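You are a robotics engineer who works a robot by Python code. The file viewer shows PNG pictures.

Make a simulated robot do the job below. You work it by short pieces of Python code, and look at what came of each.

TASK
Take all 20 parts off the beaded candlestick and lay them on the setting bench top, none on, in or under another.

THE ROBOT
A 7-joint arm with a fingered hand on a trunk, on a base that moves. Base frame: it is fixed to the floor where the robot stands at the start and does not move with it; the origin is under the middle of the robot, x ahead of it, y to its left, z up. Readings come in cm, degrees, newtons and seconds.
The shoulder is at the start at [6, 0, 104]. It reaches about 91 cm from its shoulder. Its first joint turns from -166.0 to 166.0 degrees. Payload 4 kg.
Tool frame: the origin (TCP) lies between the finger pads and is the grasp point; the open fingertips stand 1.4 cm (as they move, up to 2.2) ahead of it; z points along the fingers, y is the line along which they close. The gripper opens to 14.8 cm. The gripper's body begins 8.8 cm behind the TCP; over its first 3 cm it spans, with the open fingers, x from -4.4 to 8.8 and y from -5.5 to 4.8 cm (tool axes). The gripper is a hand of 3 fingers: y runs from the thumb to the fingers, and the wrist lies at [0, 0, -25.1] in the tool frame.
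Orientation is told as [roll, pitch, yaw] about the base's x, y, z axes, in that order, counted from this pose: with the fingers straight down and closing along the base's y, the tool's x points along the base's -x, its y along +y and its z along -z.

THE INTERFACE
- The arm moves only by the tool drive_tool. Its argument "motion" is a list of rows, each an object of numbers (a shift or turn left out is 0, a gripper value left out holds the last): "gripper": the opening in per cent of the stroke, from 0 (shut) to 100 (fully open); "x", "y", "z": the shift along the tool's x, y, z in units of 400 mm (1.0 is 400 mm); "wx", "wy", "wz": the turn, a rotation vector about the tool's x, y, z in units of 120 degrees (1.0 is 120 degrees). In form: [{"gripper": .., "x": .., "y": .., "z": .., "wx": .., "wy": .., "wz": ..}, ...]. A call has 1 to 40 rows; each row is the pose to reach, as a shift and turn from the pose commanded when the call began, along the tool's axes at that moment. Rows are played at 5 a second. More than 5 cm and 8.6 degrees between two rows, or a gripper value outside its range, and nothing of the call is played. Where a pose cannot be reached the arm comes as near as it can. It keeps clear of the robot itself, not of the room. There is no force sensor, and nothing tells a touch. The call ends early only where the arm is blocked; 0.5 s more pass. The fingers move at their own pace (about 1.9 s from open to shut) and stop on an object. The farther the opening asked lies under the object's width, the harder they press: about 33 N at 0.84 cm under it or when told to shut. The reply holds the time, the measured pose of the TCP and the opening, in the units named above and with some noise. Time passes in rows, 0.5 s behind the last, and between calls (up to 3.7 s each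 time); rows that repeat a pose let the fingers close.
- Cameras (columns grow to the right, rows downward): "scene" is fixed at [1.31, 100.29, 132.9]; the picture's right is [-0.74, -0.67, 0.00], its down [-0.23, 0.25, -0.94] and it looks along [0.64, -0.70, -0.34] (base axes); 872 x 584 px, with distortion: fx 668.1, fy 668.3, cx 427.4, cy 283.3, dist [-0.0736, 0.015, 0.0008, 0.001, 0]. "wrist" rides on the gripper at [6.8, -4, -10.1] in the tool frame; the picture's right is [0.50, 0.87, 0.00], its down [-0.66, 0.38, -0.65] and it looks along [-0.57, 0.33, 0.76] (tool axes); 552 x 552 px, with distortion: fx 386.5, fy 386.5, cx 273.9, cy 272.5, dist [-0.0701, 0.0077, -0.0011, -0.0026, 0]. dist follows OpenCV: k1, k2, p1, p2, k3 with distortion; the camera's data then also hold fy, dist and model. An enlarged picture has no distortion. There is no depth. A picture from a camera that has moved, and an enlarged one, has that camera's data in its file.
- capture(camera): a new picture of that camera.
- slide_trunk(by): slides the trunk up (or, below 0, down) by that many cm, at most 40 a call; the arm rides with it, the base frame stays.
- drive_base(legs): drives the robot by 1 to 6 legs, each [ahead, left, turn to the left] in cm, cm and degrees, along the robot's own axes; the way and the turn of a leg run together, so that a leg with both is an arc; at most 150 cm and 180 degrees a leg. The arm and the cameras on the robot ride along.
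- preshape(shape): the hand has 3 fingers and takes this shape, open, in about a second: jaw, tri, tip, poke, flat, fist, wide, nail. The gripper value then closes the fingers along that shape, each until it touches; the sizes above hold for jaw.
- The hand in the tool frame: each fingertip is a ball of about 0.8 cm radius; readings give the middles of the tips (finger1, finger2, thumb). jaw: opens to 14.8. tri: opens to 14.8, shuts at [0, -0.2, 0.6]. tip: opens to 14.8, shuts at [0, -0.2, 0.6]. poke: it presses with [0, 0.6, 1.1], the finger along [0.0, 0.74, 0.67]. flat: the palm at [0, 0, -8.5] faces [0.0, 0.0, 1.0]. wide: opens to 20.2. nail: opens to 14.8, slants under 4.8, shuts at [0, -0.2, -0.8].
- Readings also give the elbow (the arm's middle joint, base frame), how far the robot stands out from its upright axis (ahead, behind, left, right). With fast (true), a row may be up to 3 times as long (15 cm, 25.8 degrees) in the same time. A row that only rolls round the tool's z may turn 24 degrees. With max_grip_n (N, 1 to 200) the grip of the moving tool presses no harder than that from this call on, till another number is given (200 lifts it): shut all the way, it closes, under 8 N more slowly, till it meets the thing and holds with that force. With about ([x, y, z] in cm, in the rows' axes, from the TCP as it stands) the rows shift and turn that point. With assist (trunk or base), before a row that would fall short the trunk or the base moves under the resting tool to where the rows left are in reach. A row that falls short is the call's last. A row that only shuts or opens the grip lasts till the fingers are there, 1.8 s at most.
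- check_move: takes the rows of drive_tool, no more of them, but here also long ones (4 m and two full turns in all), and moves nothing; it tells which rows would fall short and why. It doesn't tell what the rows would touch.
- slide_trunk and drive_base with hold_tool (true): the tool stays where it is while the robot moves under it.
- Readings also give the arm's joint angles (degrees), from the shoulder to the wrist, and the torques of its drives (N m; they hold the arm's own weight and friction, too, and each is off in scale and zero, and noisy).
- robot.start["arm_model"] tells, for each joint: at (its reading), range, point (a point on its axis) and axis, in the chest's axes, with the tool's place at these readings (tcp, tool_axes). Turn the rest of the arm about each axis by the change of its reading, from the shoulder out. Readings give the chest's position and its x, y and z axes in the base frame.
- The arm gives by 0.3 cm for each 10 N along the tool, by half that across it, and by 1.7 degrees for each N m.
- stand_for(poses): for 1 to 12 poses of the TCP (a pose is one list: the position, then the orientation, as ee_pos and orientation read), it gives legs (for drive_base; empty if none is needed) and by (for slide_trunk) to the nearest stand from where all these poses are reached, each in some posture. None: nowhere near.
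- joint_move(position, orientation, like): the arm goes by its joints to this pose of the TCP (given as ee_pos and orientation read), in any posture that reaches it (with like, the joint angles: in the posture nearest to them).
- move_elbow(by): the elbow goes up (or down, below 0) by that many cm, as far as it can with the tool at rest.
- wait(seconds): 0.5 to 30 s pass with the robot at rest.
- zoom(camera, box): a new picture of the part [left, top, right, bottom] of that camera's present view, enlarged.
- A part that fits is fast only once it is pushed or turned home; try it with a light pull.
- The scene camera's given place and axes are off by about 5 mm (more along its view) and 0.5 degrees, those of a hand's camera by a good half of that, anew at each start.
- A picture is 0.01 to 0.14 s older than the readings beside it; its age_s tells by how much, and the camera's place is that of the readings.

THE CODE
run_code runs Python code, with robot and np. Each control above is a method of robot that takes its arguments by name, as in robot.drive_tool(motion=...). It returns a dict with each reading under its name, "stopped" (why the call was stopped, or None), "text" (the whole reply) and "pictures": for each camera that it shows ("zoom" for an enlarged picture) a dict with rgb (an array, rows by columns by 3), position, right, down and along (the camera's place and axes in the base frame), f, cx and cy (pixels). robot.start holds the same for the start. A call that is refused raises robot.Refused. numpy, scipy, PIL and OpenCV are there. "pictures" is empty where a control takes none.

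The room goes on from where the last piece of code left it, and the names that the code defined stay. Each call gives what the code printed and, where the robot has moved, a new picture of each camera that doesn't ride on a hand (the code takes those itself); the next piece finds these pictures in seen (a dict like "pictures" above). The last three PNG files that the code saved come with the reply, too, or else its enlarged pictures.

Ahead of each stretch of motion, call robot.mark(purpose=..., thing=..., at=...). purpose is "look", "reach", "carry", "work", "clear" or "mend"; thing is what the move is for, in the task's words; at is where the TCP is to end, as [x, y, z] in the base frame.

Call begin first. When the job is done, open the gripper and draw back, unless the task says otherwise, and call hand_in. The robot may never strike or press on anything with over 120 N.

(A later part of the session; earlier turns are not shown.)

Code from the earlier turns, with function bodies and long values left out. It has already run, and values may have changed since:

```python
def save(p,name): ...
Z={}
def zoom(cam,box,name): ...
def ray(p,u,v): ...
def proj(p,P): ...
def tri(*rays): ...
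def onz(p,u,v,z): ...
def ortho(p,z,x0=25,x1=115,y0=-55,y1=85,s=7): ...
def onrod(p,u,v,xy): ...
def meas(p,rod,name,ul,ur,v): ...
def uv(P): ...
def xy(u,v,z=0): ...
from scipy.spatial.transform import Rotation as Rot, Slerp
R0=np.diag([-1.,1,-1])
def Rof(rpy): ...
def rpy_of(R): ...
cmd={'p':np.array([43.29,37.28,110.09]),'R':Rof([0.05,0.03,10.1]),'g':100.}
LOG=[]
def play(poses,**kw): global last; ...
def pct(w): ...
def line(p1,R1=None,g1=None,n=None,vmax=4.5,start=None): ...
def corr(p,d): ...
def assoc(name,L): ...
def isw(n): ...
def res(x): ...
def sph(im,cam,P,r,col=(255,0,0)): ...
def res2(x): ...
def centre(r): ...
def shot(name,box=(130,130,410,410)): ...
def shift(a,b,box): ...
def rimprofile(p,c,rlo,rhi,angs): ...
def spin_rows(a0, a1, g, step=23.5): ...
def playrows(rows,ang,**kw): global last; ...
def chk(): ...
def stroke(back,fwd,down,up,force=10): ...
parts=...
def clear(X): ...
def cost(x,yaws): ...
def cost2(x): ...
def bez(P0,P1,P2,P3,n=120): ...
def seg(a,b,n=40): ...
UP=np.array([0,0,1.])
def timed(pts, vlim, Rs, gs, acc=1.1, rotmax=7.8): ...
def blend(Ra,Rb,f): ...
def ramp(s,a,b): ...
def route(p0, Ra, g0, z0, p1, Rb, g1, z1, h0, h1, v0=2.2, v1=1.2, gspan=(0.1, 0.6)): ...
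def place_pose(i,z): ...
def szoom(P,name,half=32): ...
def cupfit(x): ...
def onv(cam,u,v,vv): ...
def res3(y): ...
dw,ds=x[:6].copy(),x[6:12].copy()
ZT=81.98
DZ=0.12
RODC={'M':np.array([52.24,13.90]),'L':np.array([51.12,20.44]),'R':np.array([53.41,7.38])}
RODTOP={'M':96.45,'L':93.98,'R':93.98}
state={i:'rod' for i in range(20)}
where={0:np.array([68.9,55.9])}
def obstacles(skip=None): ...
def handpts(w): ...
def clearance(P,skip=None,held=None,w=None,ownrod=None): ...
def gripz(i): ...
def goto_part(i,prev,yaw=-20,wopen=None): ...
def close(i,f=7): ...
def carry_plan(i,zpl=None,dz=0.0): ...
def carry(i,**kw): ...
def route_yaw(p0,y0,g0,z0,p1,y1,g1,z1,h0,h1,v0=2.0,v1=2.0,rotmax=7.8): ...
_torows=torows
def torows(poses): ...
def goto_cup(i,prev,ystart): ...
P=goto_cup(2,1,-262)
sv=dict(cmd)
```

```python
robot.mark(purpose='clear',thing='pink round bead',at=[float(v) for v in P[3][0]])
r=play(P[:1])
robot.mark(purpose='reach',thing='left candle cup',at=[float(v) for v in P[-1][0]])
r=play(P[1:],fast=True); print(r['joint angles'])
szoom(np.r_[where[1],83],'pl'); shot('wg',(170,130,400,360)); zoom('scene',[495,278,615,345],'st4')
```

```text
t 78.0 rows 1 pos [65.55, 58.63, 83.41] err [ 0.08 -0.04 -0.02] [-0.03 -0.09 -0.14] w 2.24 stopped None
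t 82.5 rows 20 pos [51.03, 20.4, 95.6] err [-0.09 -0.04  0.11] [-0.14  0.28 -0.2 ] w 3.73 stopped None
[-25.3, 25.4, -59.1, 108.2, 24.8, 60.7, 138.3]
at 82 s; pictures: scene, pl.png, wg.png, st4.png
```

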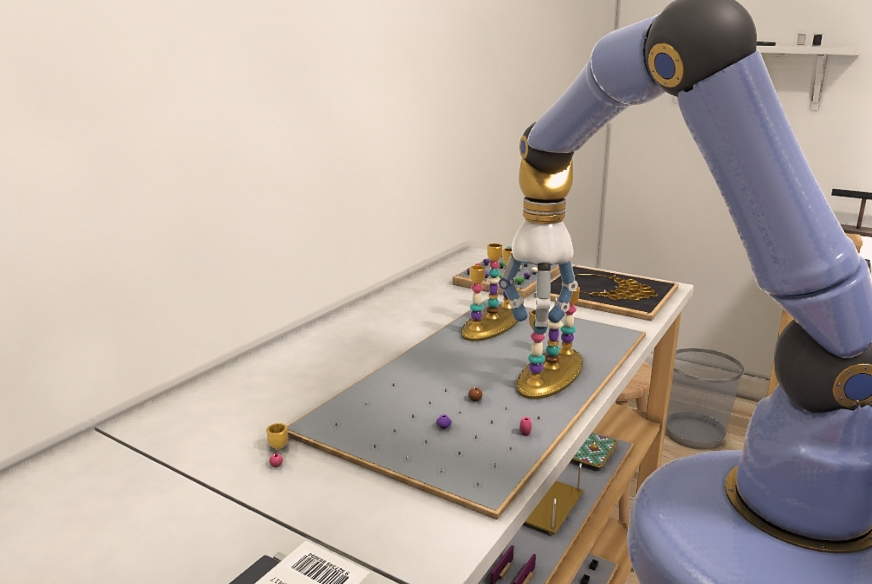

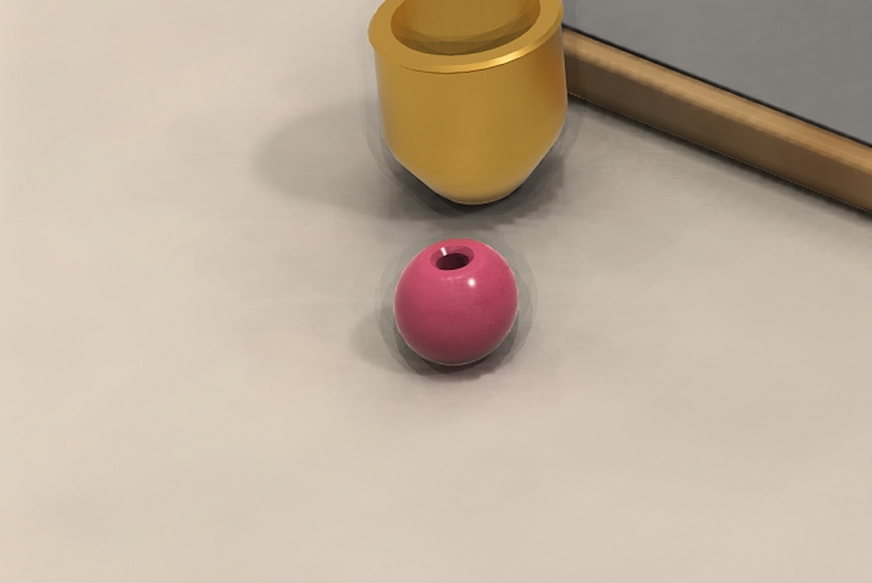

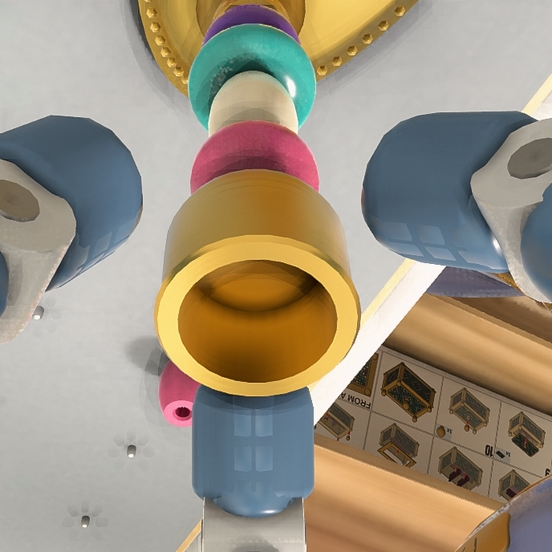

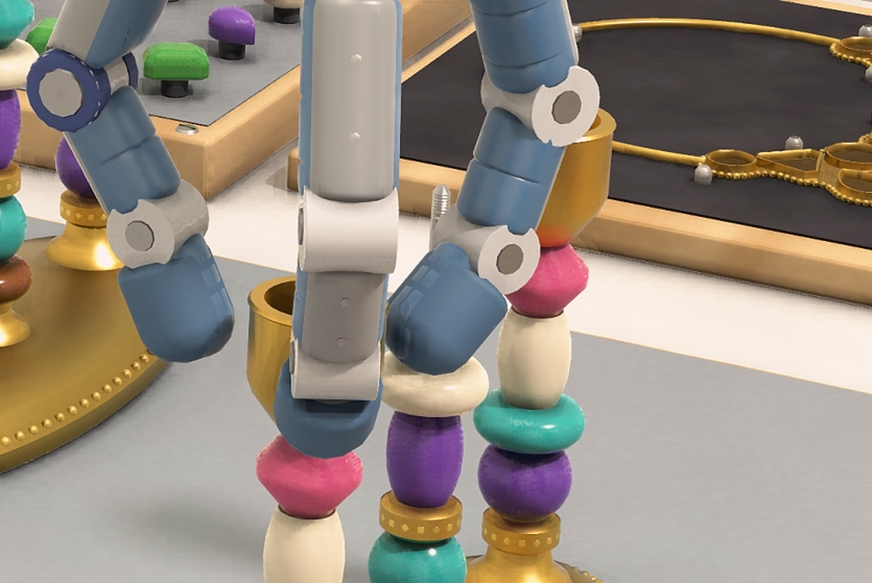

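```python
c=corr(Z['pl'],ds)
for xy_ in ([65.6,58.7],[65.5,58.6]):
    print('hole held',onrod(c,453,238,np.array(xy_))[0],'hole free',onrod(c,452,259,np.array(xy_))[0],'centre',onrod(c,456,302,np.array(xy_))[0])
c2=corr(Z['pl2'],ds); print('cup rim standing',onrod(c2,437,196,np.array([68.87,55.92]))[0],'cup foot',onrod(c2,446,368,np.array([68.87,55.92]))[0])
c3=corr(Z['pl3'],ds); print('cup rim held (TCP 85.38)',onrod(c3,404,143,np.array([68.9,55.82]))[0])
print([ (l[0].round(2),l[2].round(2)) for l in LOG[-12:]])
```

```text
hole held [65.49 58.53 83.99] hole free [65.51 58.56 83.65] centre [65.51 58.56 82.92]
hole held [65.46 58.54 84.01] hole free [65.49 58.58 83.67] centre [65.49 58.58 82.94]
cup rim standing [68.81 55.83 85.08] cup foot [68.86 55.91 82.1 ]
cup rim held (TCP 85.38) [68.88 55.79 86.1 ]
[(array([52.24, 13.9 , 97.9 ]), array([-0.07,  0.05,  0.03])), (array([52.24, 13.9 , 97.9 ]), array([-0.04,  0.07,  0.04])), (array([52.24, 13.9 , 98.15]), array([-0.12,  0.02, -0.04])), (array([68.72, 55.91, 85.3 ]), array([ 0.15, -0.07,  0.08])), (array([68.72, 55.91, 84.2 ]), array([0.17, 0.09, 0.06])), (array([68.72, 55.91, 83.98]), array([0.17, 0.04, 0.35])), (array([68.72, 55.91, 83.98]), array([0.02, 0.01, 0.08])), (array([52.24, 13.9 , 95.36]), array([-0.14,  0.04,  0.07])), (array([52.24, 13.9 , 95.36]), array([-0.13,  0.03,  0.1 ])), (array([65.47, 58.67, 83.43]), array([ 0.09, -0.04, -0.03])), (array([65.47, 58.67, 83.43]), array([ 0.08, -0.04, -0.02])), (array([51.12, 20.44, 95.49]), array([-0.09, -0.04,  0.11]))]
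at 82 s; pictures: none, as the robot has not moved
```

```python
ZT=81.72; where[1]=np.array([65.55,58.62])
robot.mark(purpose='work',thing='left candle cup',at=[float(v) for v in cmd['p']+[0,0,0.3]])
rows=[{'gripper':0.}]+spin_rows(0,312,0)
r=playrows(rows,312,max_grip_n=11); print(centre(r))
zoom('scene',[495,330,615,400],'sl2'); zoom('scene',[495,278,615,345],'st3')
print('foot',shift(Z['sl'],Z['sl2'],(150,400,450,550)),'footR',shift(Z['sl'],Z['sl2'],(520,170,660,400)),'cupL rim',shift(Z['st'],Z['st3'],(275,275,365,332)))
```

```text
t 86.7 rows 16 pos [51.07, 20.51, 95.64] [0.2, -0.2, 50.1] w 2.44 stopped None j [19.3, 15.3, -3.3, 108.3, 1.2, 56.4, -153.1] tq [1.5, -9.7, -0.7, -5.1, -0.47, -0.02, -0.02]
(array([0.12, 0.01, 0.54]), np.float64(2.238685914420625), array([50.99, 20.43, 95.1 ]))
foot [-0.16 -0.47  0.95] footR [-0.53 -0.39  0.85] cupL rim [-0.23 -2.79  0.93]
at 87 s; pictures: scene, sl2.png, st3.png
```

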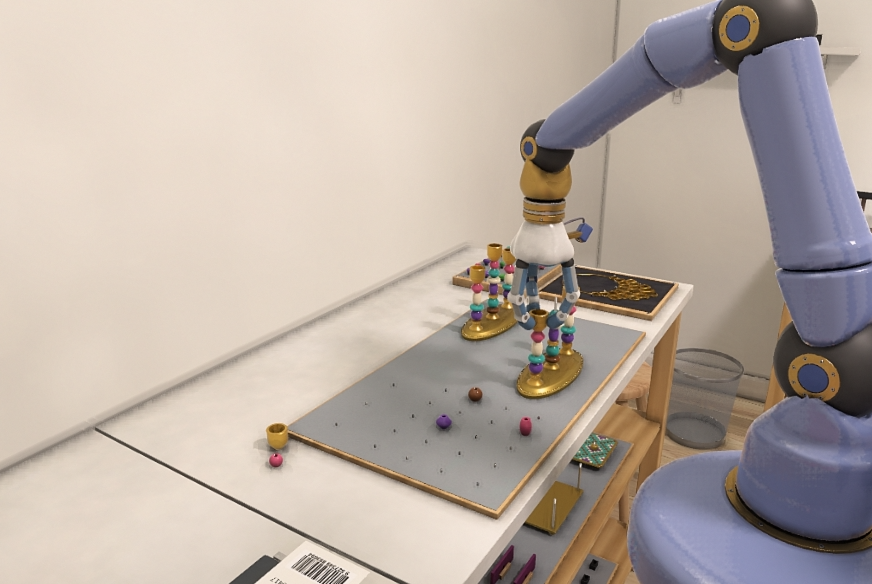

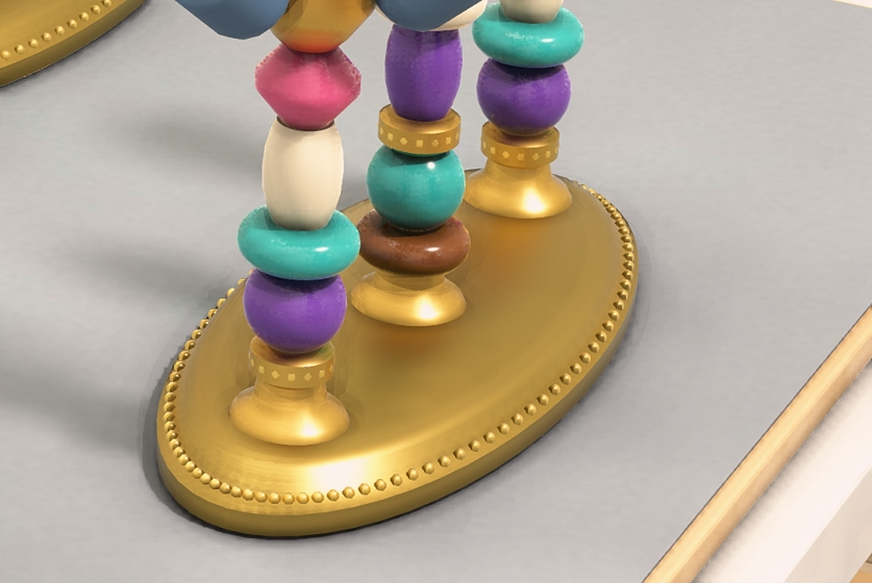

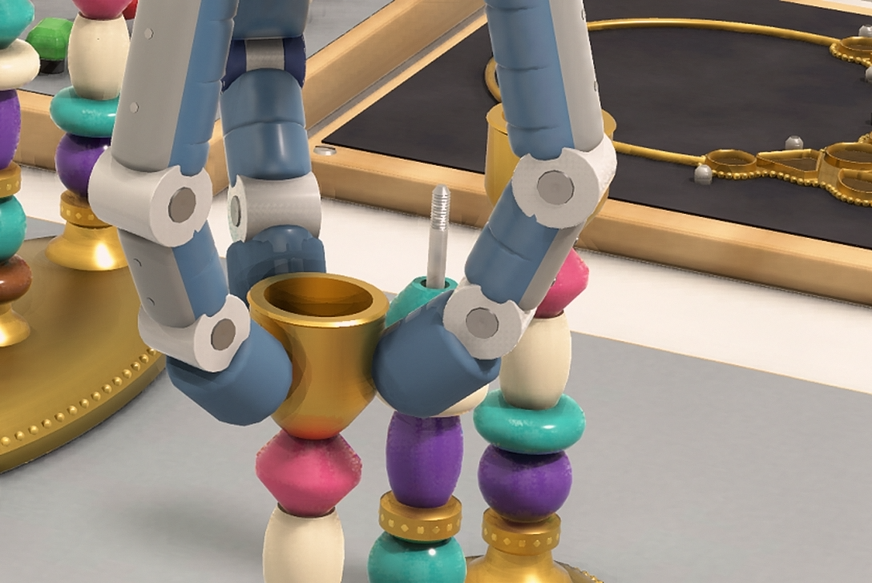

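```python
def stroke(back,fwd,down,up,force=9):
    go=pct(3.45); z1=down/40; z2=(down-up)/40
    rows=[{'gripper':go}]+[{'gripper':go,'z':z1,'wz':7/120}]+[dict(r_,z=z1) for r_ in spin_rows(-7,-back,go)]
    rows+=[{'gripper':0.,'wz':back/120,'z':z1}]+[dict(r_,z=z1) for r_ in spin_rows(-back,fwd-back-(6 if up else 0),0)]
    if up: rows+=[{'gripper':0.,'wz':(back-fwd)/120,'z':z2}]
    r=playrows(rows,fwd-back,max_grip_n=force); cmd['p']=cmd['p']+[0,0,up-down]; return r
for k in range(4):
    prev=Z['st3']; r=stroke(312,312,-0.04,0.3 if k==3 else 0)
    zoom('scene',[495,278,615,345],'st3'); s=shift(prev,Z['st3'],(275,268,365,326)); print(312*(k+2),'rise px',s)
    if r['stopped'] or not (-4.5<s[1]<-1.9): break
zoom('scene',[520,300,565,340],'cz'); print(cmd['p'])
```

```text
t 95.4 rows 32 pos [50.98, 20.49, 95.65] [0.1, 0.2, 49.9] w 2.43 stopped None j [21.8, 15.5, -0.4, 108.0, 0.0, 56.6, -152.0] tq [-0.37, -10.04, -0.02, -5.85, 0.22, -0.26, -0.06]
624 rise px [ 0.26 -2.73  0.98]
t 104.3 rows 32 pos [51.04, 20.47, 95.72] [0.1, 0.1, 50.0] w 2.41 stopped None j [20.2, 15.4, -2.2, 107.9, 0.6, 56.8, -152.5] tq [0.13, -9.08, 0.15, -5.65, 0.16, 0.0, -0.11]
936 rise px [-1.38 -2.8   0.99]
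t 113.3 rows 32 pos [51.06, 20.4, 95.63] [0.0, 0.2, 50.2] w 2.47 stopped None j [22.1, 15.4, 0.1, 108.1, -0.3, 56.7, -151.9] tq [-0.67, -9.97, 0.49, -6.18, 0.38, -0.59, -0.05]
1248 rise px [-0.3  -2.88  0.99]
t 122.0 rows 33 pos [50.99, 20.51, 96.03] [0.1, -0.1, 49.8] w 2.45 stopped None j [22.3, 15.0, 0.1, 107.8, 0.1, 57.2, -152.0] tq [0.39, -9.33, 0.2, -6.29, -0.02, -0.15, -0.04]
1560 rise px [  0.67 -14.     0.85]
[51.12 20.44 95.95]
at 122 s; pictures: scene, st3.png, cz.png
```

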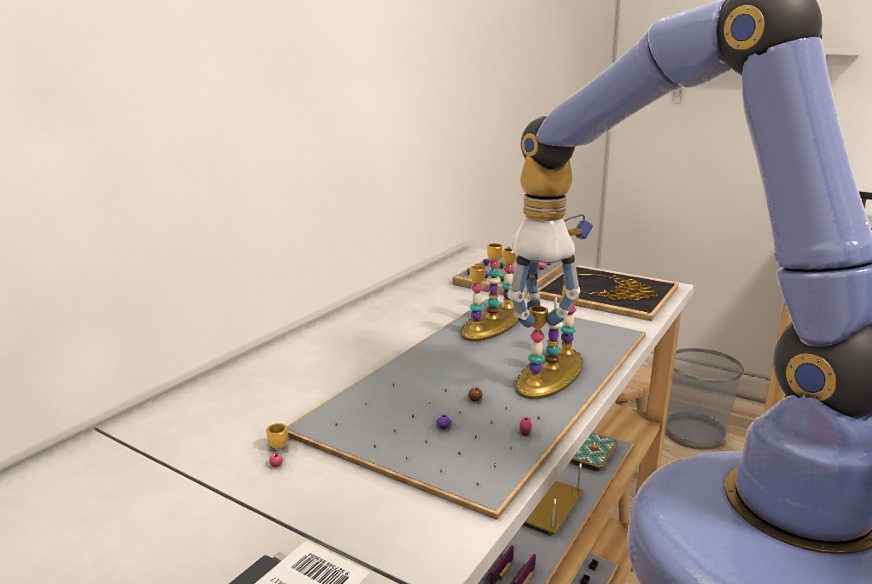

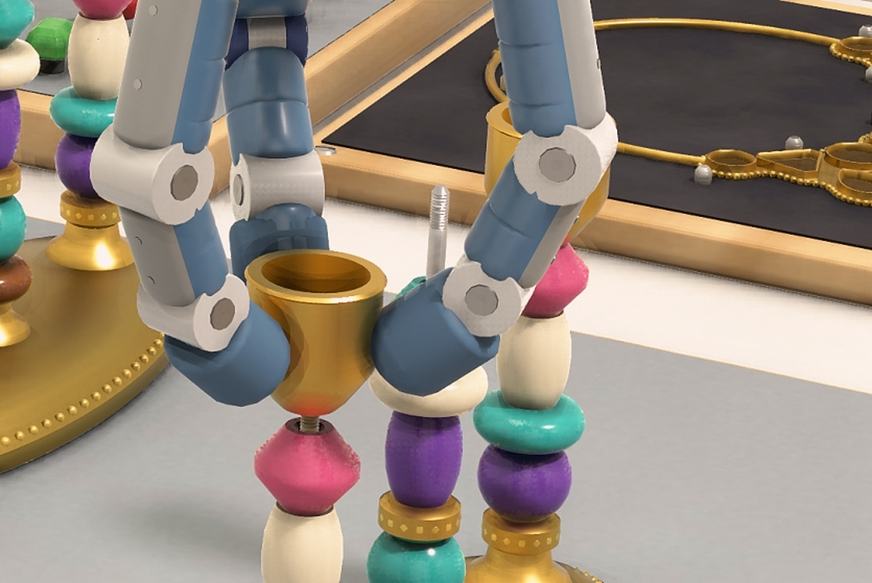

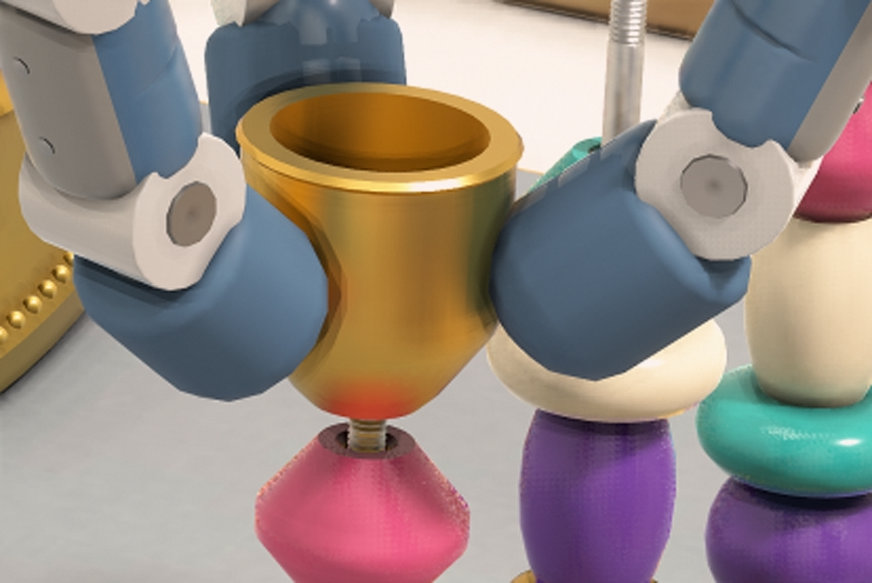

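```python
r=carry(2,zpl=84.12); szoom(np.r_[where[2],83.3],'pl'); shot('wg2',(170,130,400,360)); zoom('scene',[495,278,615,345],'st4')
```

```text
carry 2 left candle cup z 84.12 h0 3 rows 18 free [('rodL', (2.25, 0))] all [('placed1', (1.34, 17)), ('rodL', (1.78, 0)), ('part5', (2.27, 0))]
t 126.1 rows 18 pos [64.12, 64.27, 84.23] err [0.07 0.   0.11] [ 0.09 -0.11  0.11] w 2.54 stopped None
  held [-0.07 -0.09  0.51] 2.28 tq [0.38, -16.12, -0.1, -5.12, 0.03, 0.04, -0.08] j [-23.4, 64.6, -0.4, 42.1, 0.4, 73.1, -53.6]
at 126 s; pictures: scene, pl.png, wg2.png, st4.png
```

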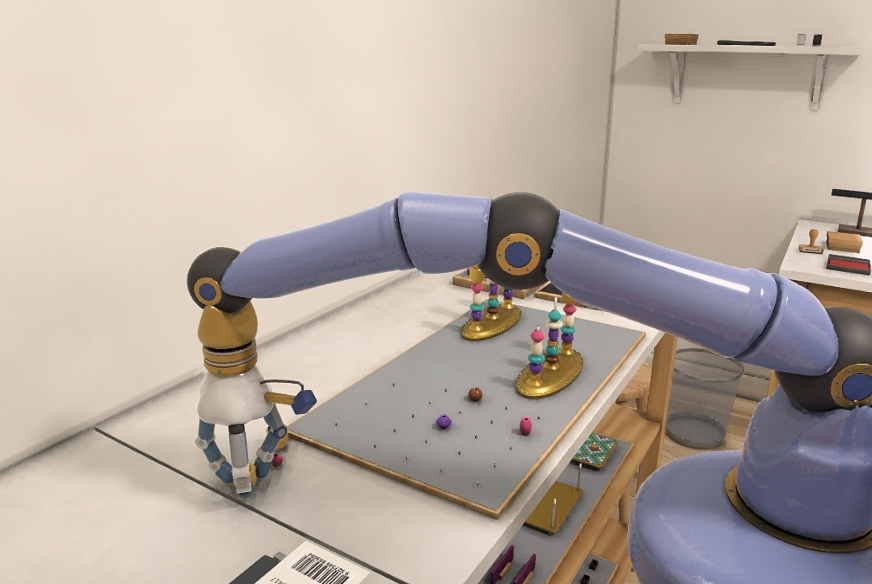

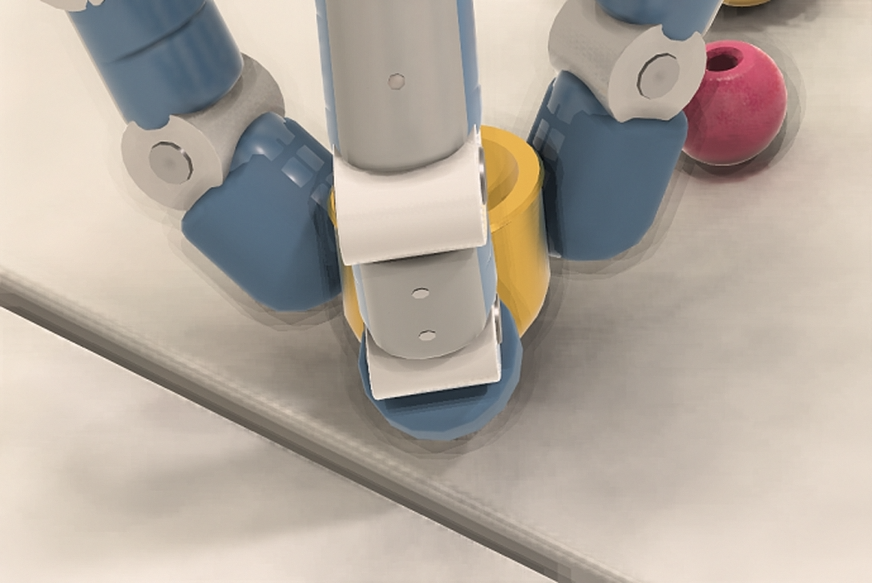

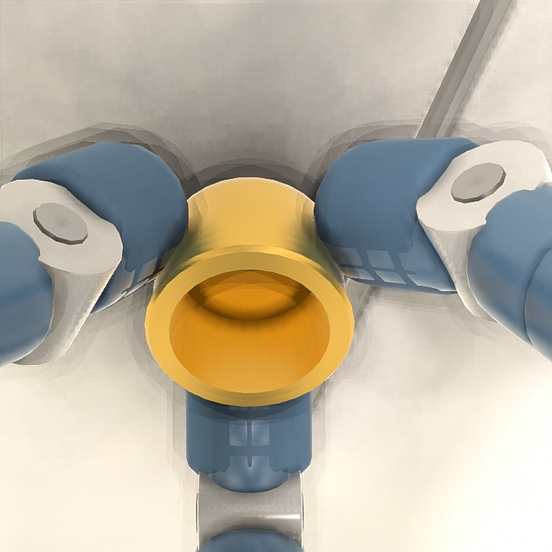

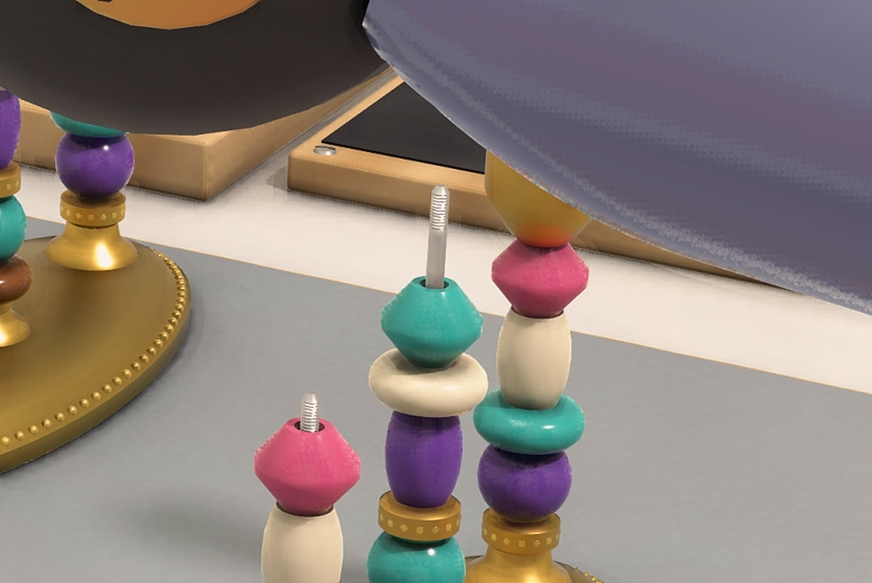

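```python
def goto_cup(i,prev,ystart):
    p=parts[i]; g0=pct(parts[prev][3]+0.6); g1=pct(3.7)
    P=[(cmd['p'].copy(),cmd['R'],g0)]+route_yaw(cmd['p'],rpy_of(cmd['R'])[2],g0,ZT+5.2,np.r_[RODC[p[1]],gripz(i)],ystart,g1,99.2,12,7,rotmax=20)
    c=clearance(P,skip=i); print(len(P),c); return P,c
P,c=goto_cup(3,2,-276); t=robot.check_move(motion=torows(P))['text']; print(t)
sv=dict(cmd); cmd['p']=P[-1][0]; cmd['R']=P[-1][1]
print('spin',clearance([(P[-1][0],Rof([0,0,a_]),pct(3.7)) for a_ in range(-276,40,6)],skip=3)); cmd.update(sv)
assert 'every row' in t and all(v[0]>0.7 for k,v in c if k!='placed2')
robot.mark(purpose='clear',thing='left candle cup',at=[float(v) for v in P[3][0]])
r=play(P[:1])
robot.mark(purpose='reach',thing='right candle cup',at=[float(v) for v in P[-1][0]])
r=play(P[1:],fast=True); print(r['joint angles'])
szoom(np.r_[where[2],83.3],'pl',45); shot('wg',(170,130,400,360)); zoom('scene',[495,278,615,345],'st4')
```

```text
24 [('placed2', (0.17, 1)), ('placed1', (1.17, 0)), ('rodM', (1.23, 23)), ('rodR', (1.77, 23))]
every row is in reach
fingertips at the last pose, as now bent (base frame): [[52.1, 5.9, 94.9], [52.6, 9.3, 95.0], [55.3, 7.2, 95.0]]
spin [('rodM', (0.84, 18)), ('part4', (1.69, 39)), ('rodR', (1.77, 0)), ('part6', (1.84, 0))]
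t 127.5 rows 1 pos [64.17, 64.22, 84.19] err [ 0.12 -0.05  0.07] [ 0.09 -0.11  0.11] w 3.49 stopped None
t 132.4 rows 23 pos [53.39, 7.26, 95.52] err [-0.02 -0.12  0.03] [ 0.19 -0.12 -0.3 ] w 3.64 stopped None
[-4.6, 39.5, -61.9, 92.9, 36.7, 70.2, 131.7]
at 132 s; pictures: scene, pl.png, wg.png, st4.png
```

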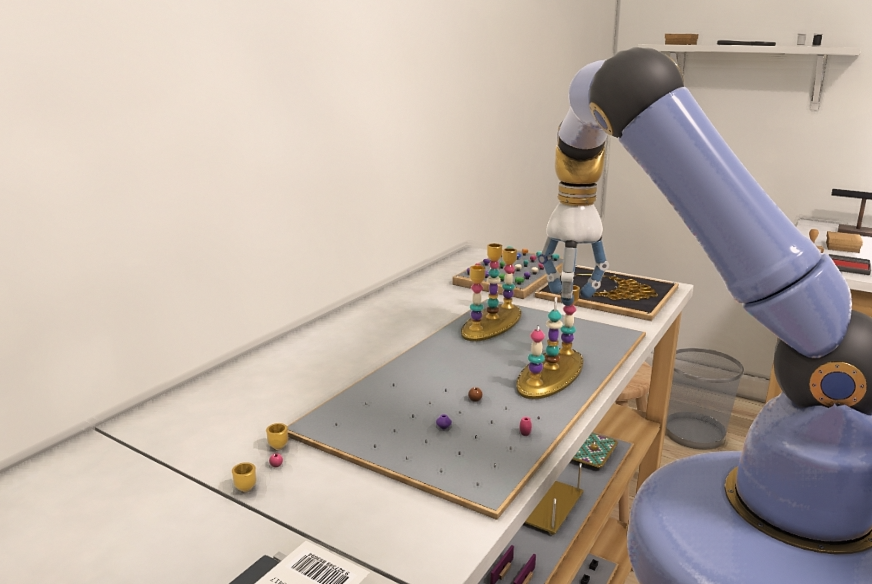

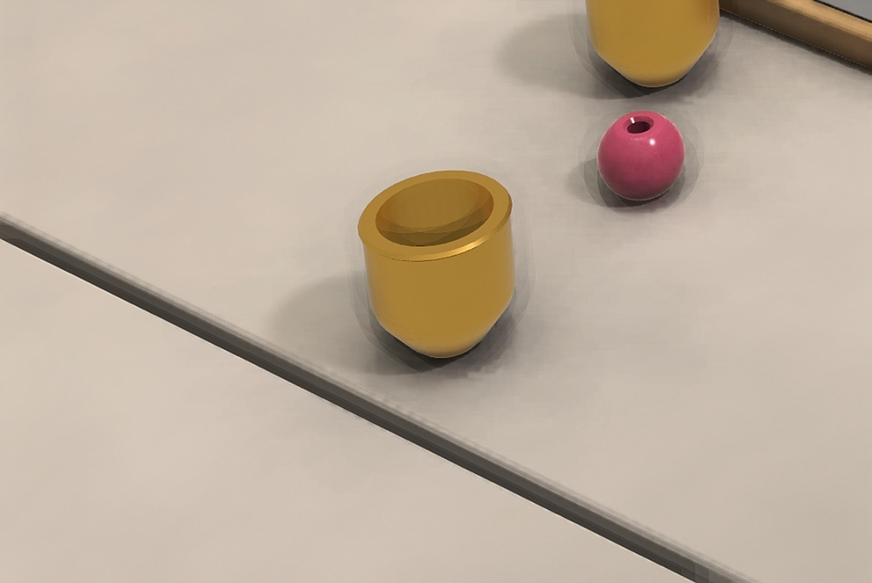

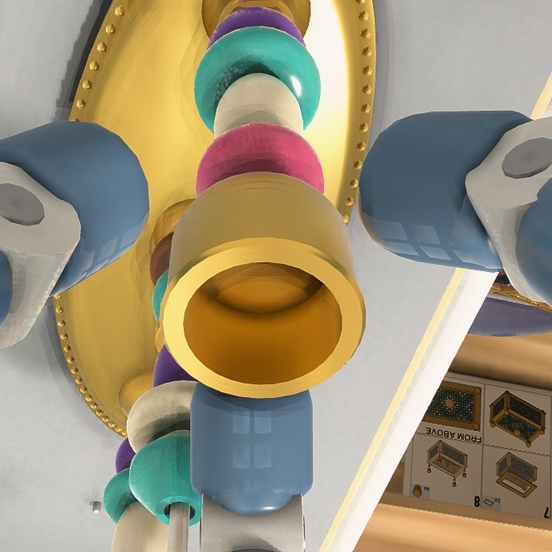

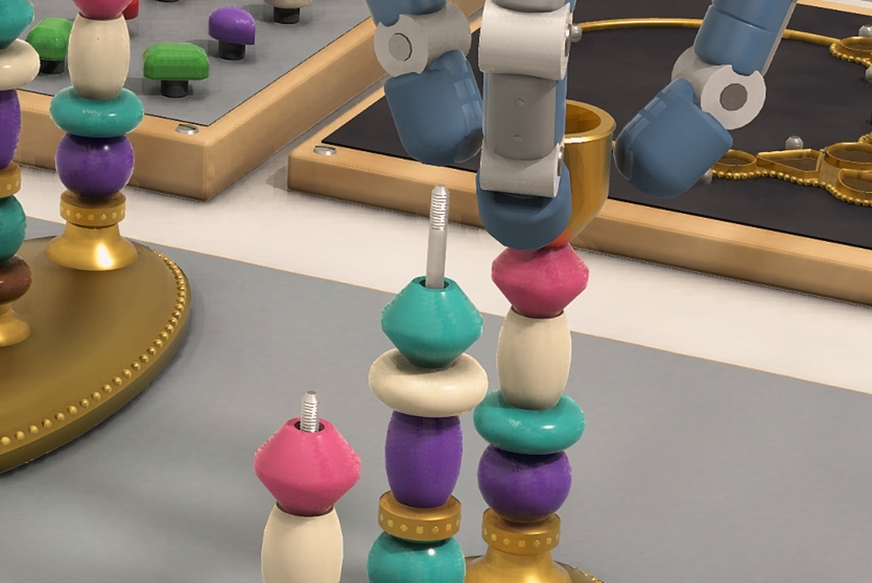

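```python
robot.mark(purpose='work',thing='right candle cup',at=[float(v) for v in cmd['p']+[0,0,0.3]])
d=cmd['R'].T@np.array([-0.07,-0.01,0])/40; off={'x':float(d[0]),'y':float(d[1])}
rows=[dict(r_,**off) for r_ in [{'gripper':0.}]+spin_rows(0,312,0)]
r=playrows(rows,312,max_grip_n=11); cmd['p']=cmd['p']+[-0.07,-0.01,0]; print(centre(r))
zoom('scene',[495,330,615,400],'sl2'); zoom('scene',[495,278,615,345],'st3')
s=shift(Z['st'],Z['st3'],(520,98,595,145)); print('foot',shift(Z['sl'],Z['sl2'],(150,400,450,550)),'footR',shift(Z['sl'],Z['sl2'],(520,170,660,400)),'cupR rim',s)
if -4.5<s[1]<-1.5 and not r['stopped']:
  for k in range(4):
    prev=Z['st3']; r=stroke(312,312,-0.04,0.3 if k==3 else 0)
    zoom('scene',[495,278,615,345],'st3'); s=shift(prev,Z['st3'],(520,92,595,140)); print(312*(k+2),'rise px',s)
    if r['stopped'] or not (-4.5<s[1]<-1.7): break
zoom('scene',[548,278,593,318],'cz'); print(cmd['p'])
```

```text
t 136.9 rows 16 pos [53.12, 7.32, 95.56] [-0.1, -0.1, 35.9] w 2.33 stopped None j [40.7, 25.4, 4.8, 93.2, -2.4, 61.4, -151.0] tq [-0.36, -11.79, 0.47, -5.96, 0.08, -0.23, 0.02]
(array([-0.06,  0.11,  0.53]), np.float64(2.218454628411836), array([53.11,  7.44, 95.03]))
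foot [-1.52 -0.62  0.97] footR [-1.01 -0.2   0.88] cupR rim [-1.78 -2.58  0.87]
t 145.4 rows 32 pos [53.26, 7.47, 95.6] [-0.1, -0.1, 35.9] w 2.52 stopped None j [40.3, 25.3, 4.3, 93.2, -2.1, 61.5, -151.2] tq [0.7, -11.01, 0.3, -6.01, -0.04, 0.01, -0.07]
624 rise px [-0.14 -2.53  0.97]
t 154.1 rows 32 pos [53.18, 7.45, 95.7] [0.0, 0.1, 36.1] w 2.46 stopped None j [40.0, 25.2, 4.0, 93.2, -2.1, 61.7, -151.4] tq [0.01, -11.75, 0.05, -5.77, 0.09, -0.23, -0.04]
936 rise px [-0.38 -2.61  0.96]
t 162.8 rows 32 pos [53.2, 7.48, 95.73] [0.2, 0.1, 35.8] w 2.57 stopped None j [40.5, 25.3, 4.7, 93.0, -2.3, 61.9, -151.0] tq [0.18, -11.26, 0.38, -6.42, -0.01, -0.23, -0.1]
1248 rise px [-0.69 -2.65  0.96]
t 171.4 rows 33 pos [53.23, 7.4, 95.92] [0.0, 0.1, 36.0] w 2.3 stopped None j [40.8, 25.1, 5.0, 92.8, -2.4, 62.2, -151.0] tq [0.24, -12.21, 0.09, -6.28, 0.05, -0.12, -0.08]
1560 rise px [ -0.2  -11.9    0.98]
[53.34  7.37 95.95]
at 171 s; pictures: scene, sl2.png, st3.png, cz.png
```

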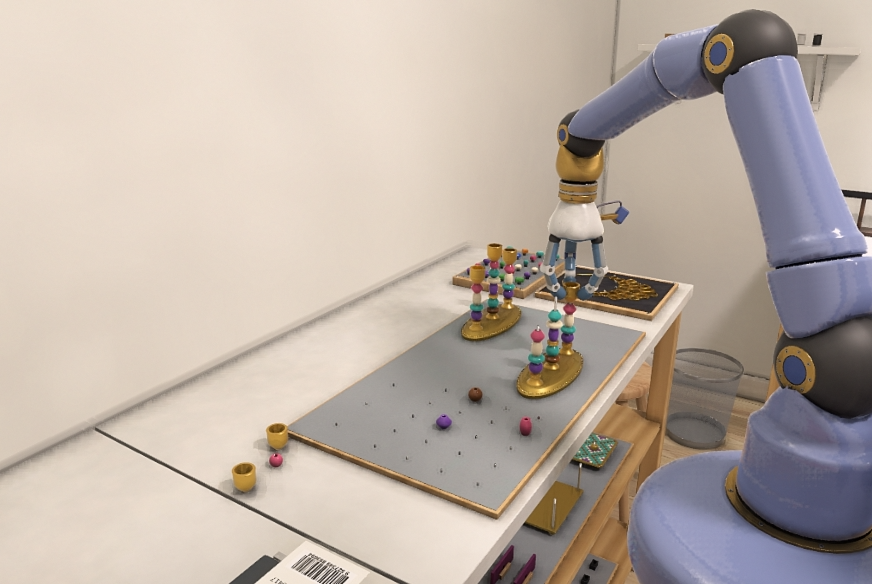

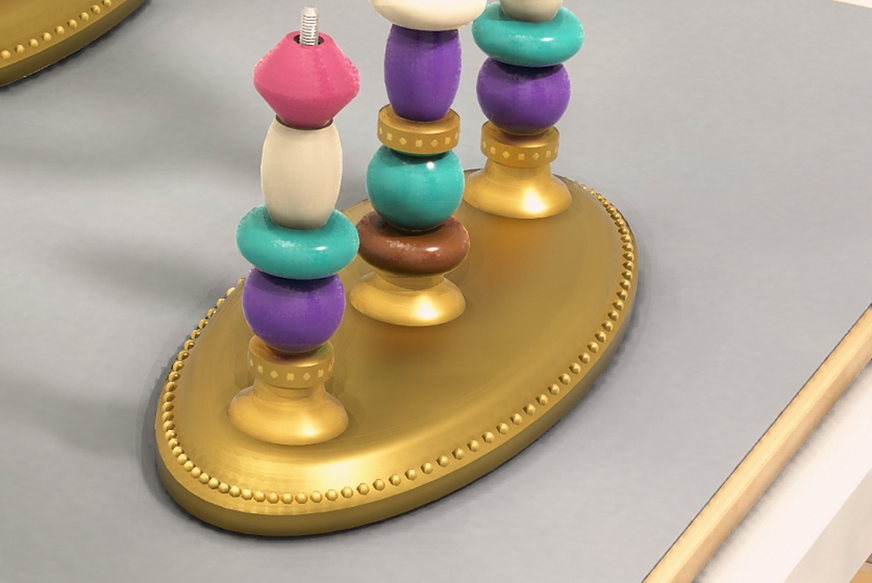

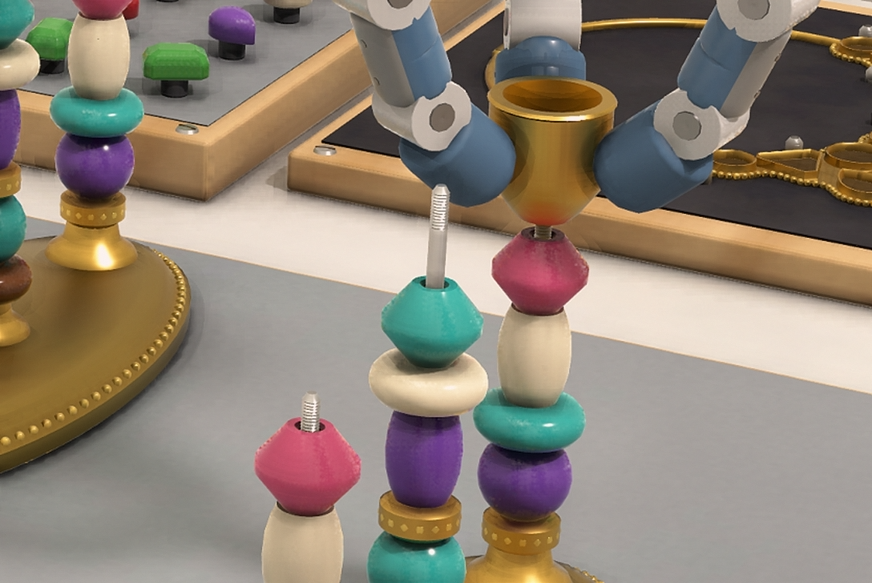

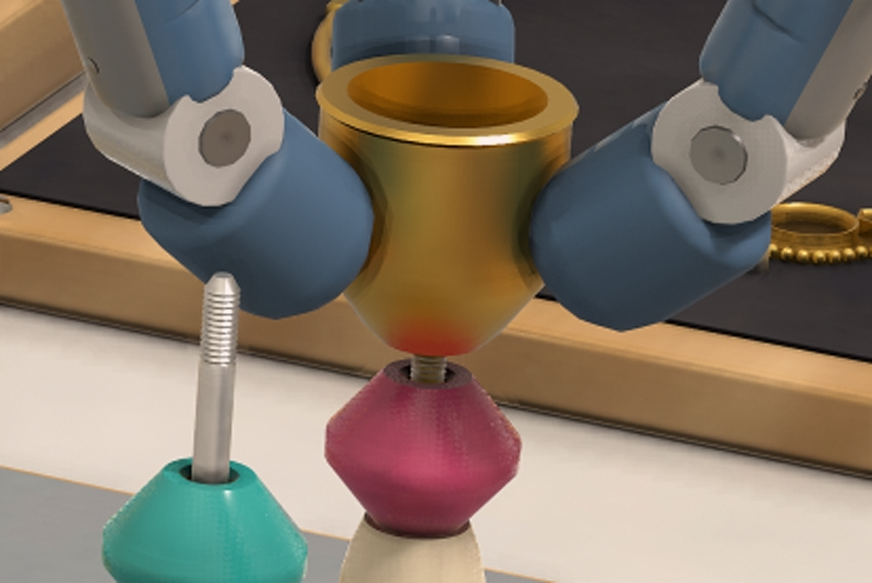

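```python
RODC['R']=np.array([53.33,7.40])
r=carry(3,zpl=84.14); szoom(np.r_[where[3],83.3],'pl',45); shot('wg2',(130,100,440,410))
```

```text
carry 3 right candle cup z 84.14 h0 4.5 rows 20 free [('rodM', (1.38, 2))] all [('placed1', (0.9, 19)), ('placed0', (0.96, 19)), ('rodM', (1.76, 4))]
t 175.7 rows 20 pos [63.29, 54.97, 84.35] err [-0.05  0.02  0.21] [-0.06 -0.28  0.09] w 2.37 stopped None
  held [ 0.03 -0.02  0.59] 2.25 tq [-0.16, -13.93, -0.17, -5.08, 0.06, 0.03, -0.01] j [-17.6, 51.8, -2.9, 67.4, 2.5, 60.7, -8.2]
at 176 s; pictures: scene, pl.png, wg2.png
```

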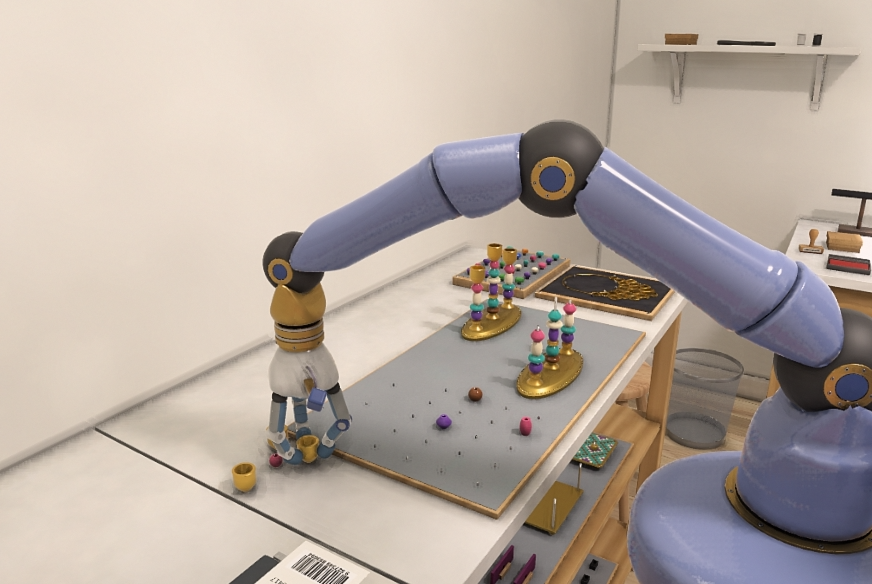

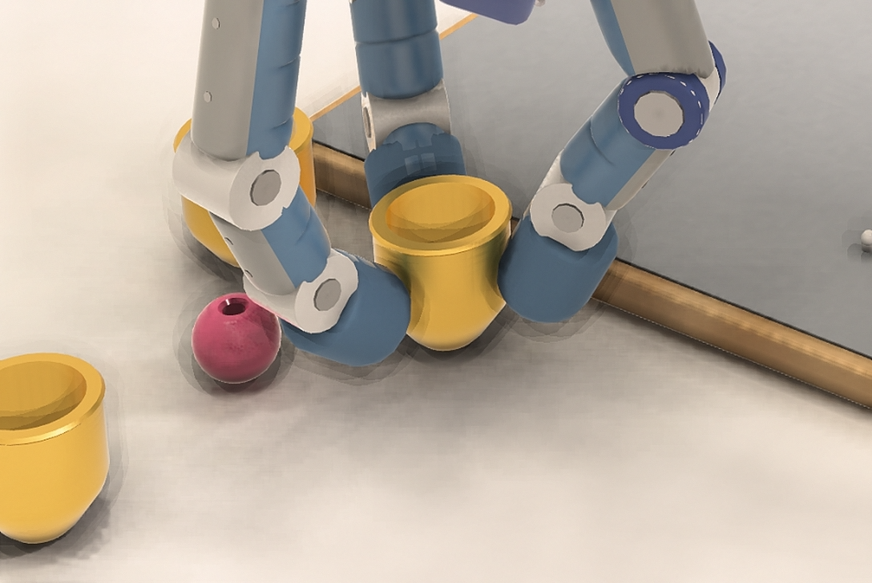

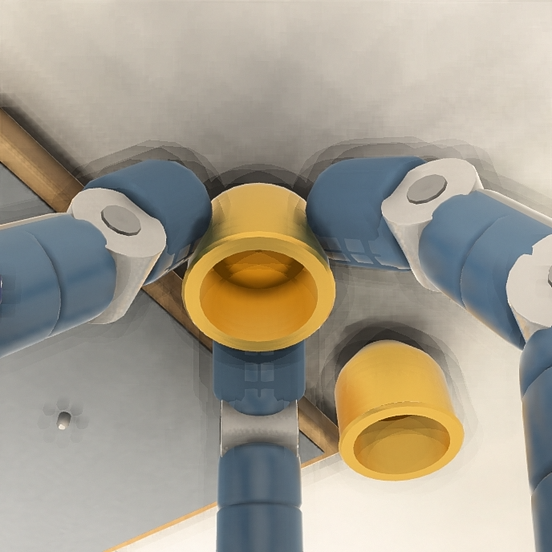

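```python
def fetch(i,prev,f=7,yaw=-20,doclose=True):
    P=goto_part(i,prev,yaw)
    robot.mark(purpose='clear',thing=parts[prev][0],at=[float(v) for v in P[0][0]]); play(P[:1])
    robot.mark(purpose='reach',thing=parts[i][0],at=[float(v) for v in P[-1][0]])
    Q=P[1:]+([(P[-1][0],P[-1][1],P[-1][2]),(P[-1][0],P[-1][1],0)] if doclose else [])
    r=play(Q,max_grip_n=f); c=centre(r); print('  grip',c[0],round(c[1],2),c[2],'nominal',parts[i][3]); return r
def strip(name='strip'): return zoom('scene',[215,405,485,584],name)
r=fetch(4,3); shot('wg',(170,130,400,360)); zoom('scene',[520,290,595,340],'st4'); szoom(np.r_[where[3],83.3],'pl',45)
```

```text
to 4 teal bicone bead M h1 5 rows 19 free [('rodM', (2.25, 9))] all [('placed3', (0.2, 0)), ('part7', (0.77, 18)), ('placed1', (0.84, 0))]
t 177.0 rows 1 pos [63.37, 54.95, 84.05] err [ 0.03 -0.   -0.09] [-0.11 -0.19  0.09] w 3.35 stopped None
t 181.9 rows 20 pos [52.08, 13.73, 93.72] err [-0.16 -0.17  0.08] [-0.03  0.22 -0.2 ] w 1.63 stopped None
  grip [0.01 0.09 0.59] 1.74 [52.1  13.82 93.13] nominal 2.2
at 182 s; pictures: scene, wg.png, st4.png, pl.png
```

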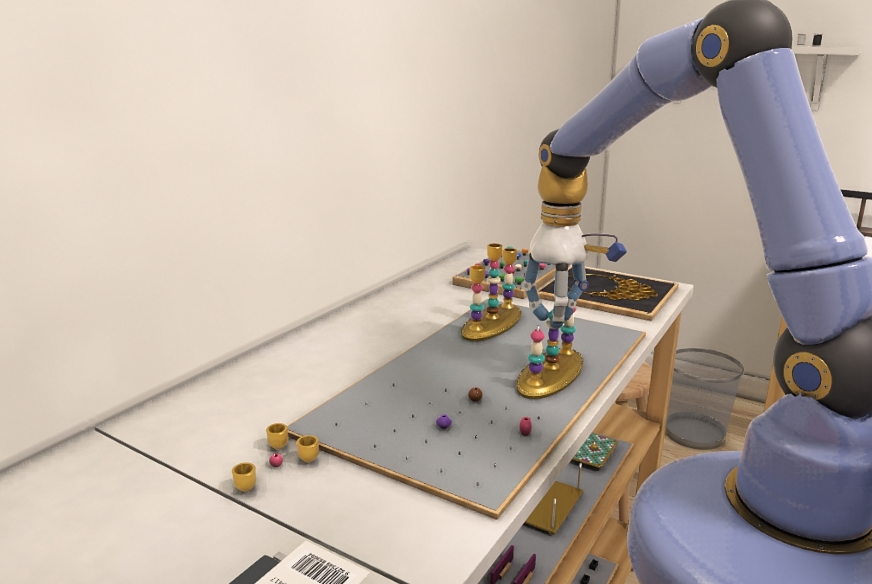

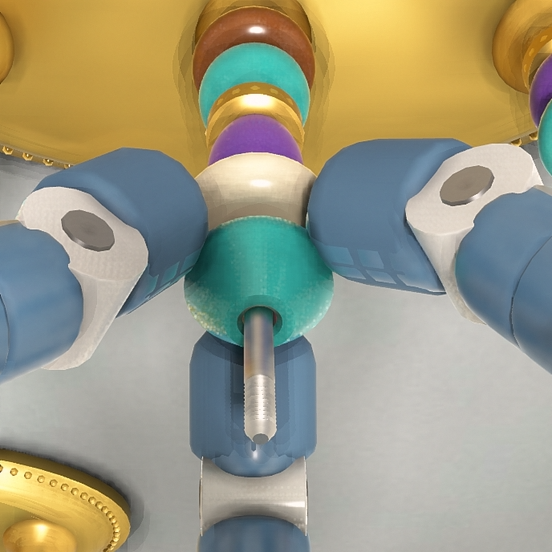

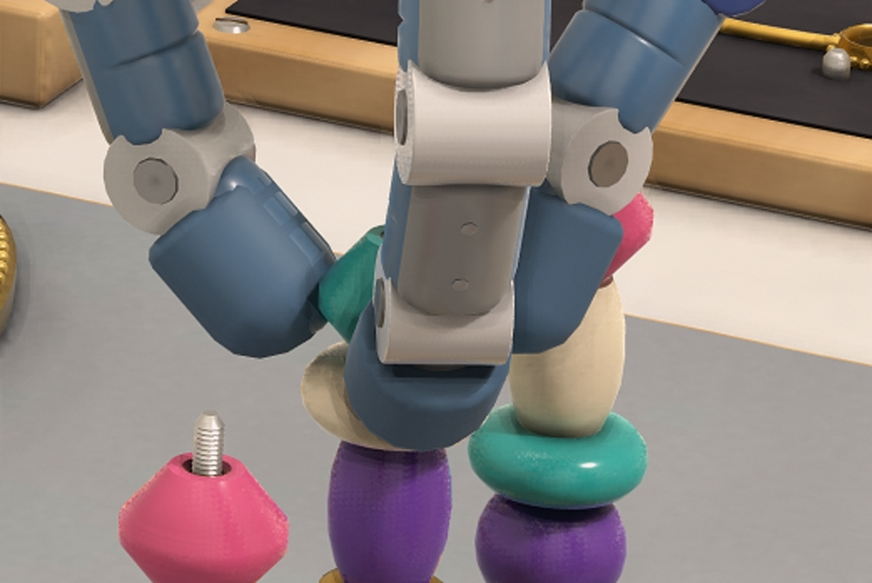

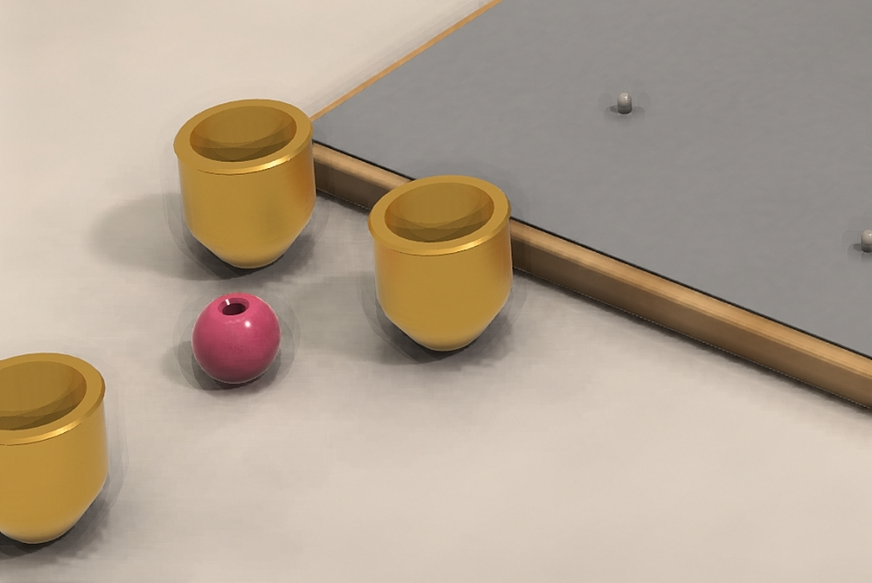

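```python
r=carry(4); szoom(np.r_[where[4],82.8],'plh'); shot('wg2',(170,130,400,360))
```

```text
carry 4 teal bicone bead z 83.17 h0 3 rows 20 free [('rodM', (1.67, 0))] all [('part7', (0.6, 0)), ('placed2', (0.61, 19)), ('placed1', (0.74, 19))]
t 186.4 rows 20 pos [61.93, 60.63, 83.58] err [-0.01 -0.02  0.41] [0.03 0.09 0.05] w 1.71 stopped None
  held [-0.11  0.1   0.59] 1.52 tq [1.4, -12.48, -0.25, -3.92, -0.2, -0.41, -0.14] j [-19.3, 55.9, 4.3, 60.9, -3.9, 63.4, -36.3]
at 186 s; pictures: scene, plh.png, wg2.png
```

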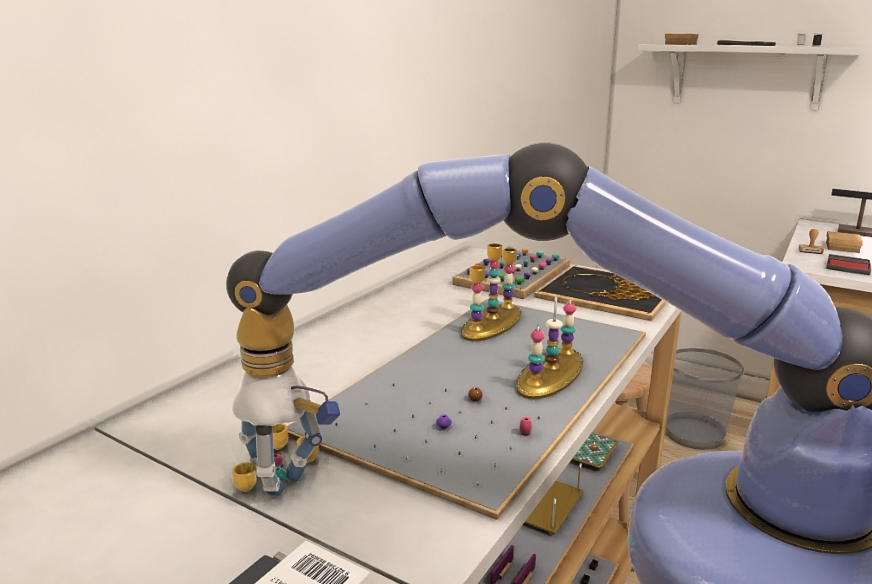

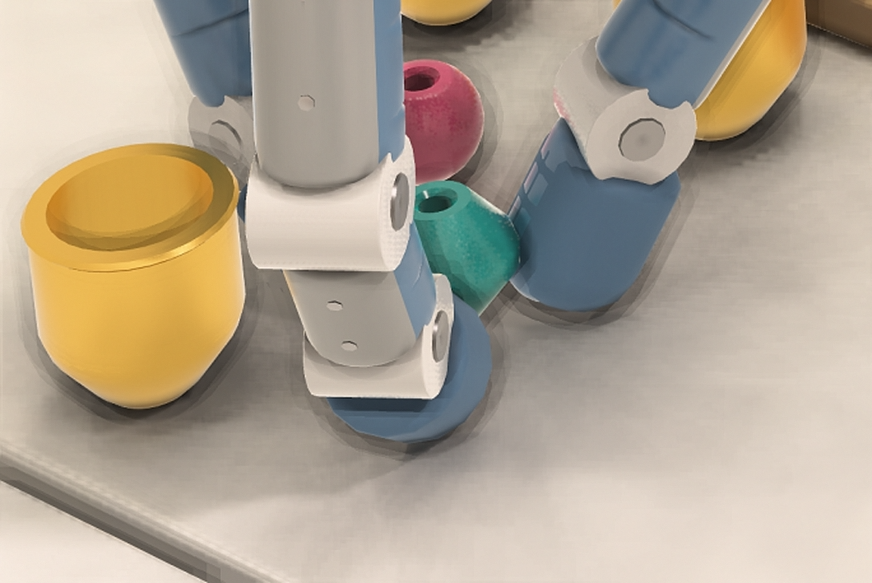

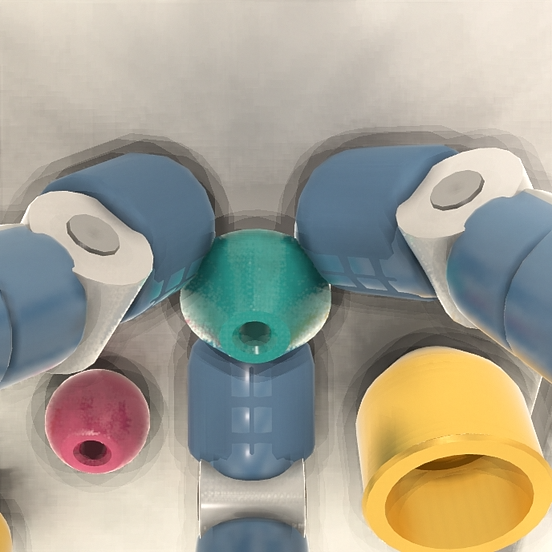

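```python
zoom('scene',[515,295,590,345],'su'); zoom('scene',[515,335,590,385],'sd')
```

```text
at 186 s; pictures: su.png, sd.png
```

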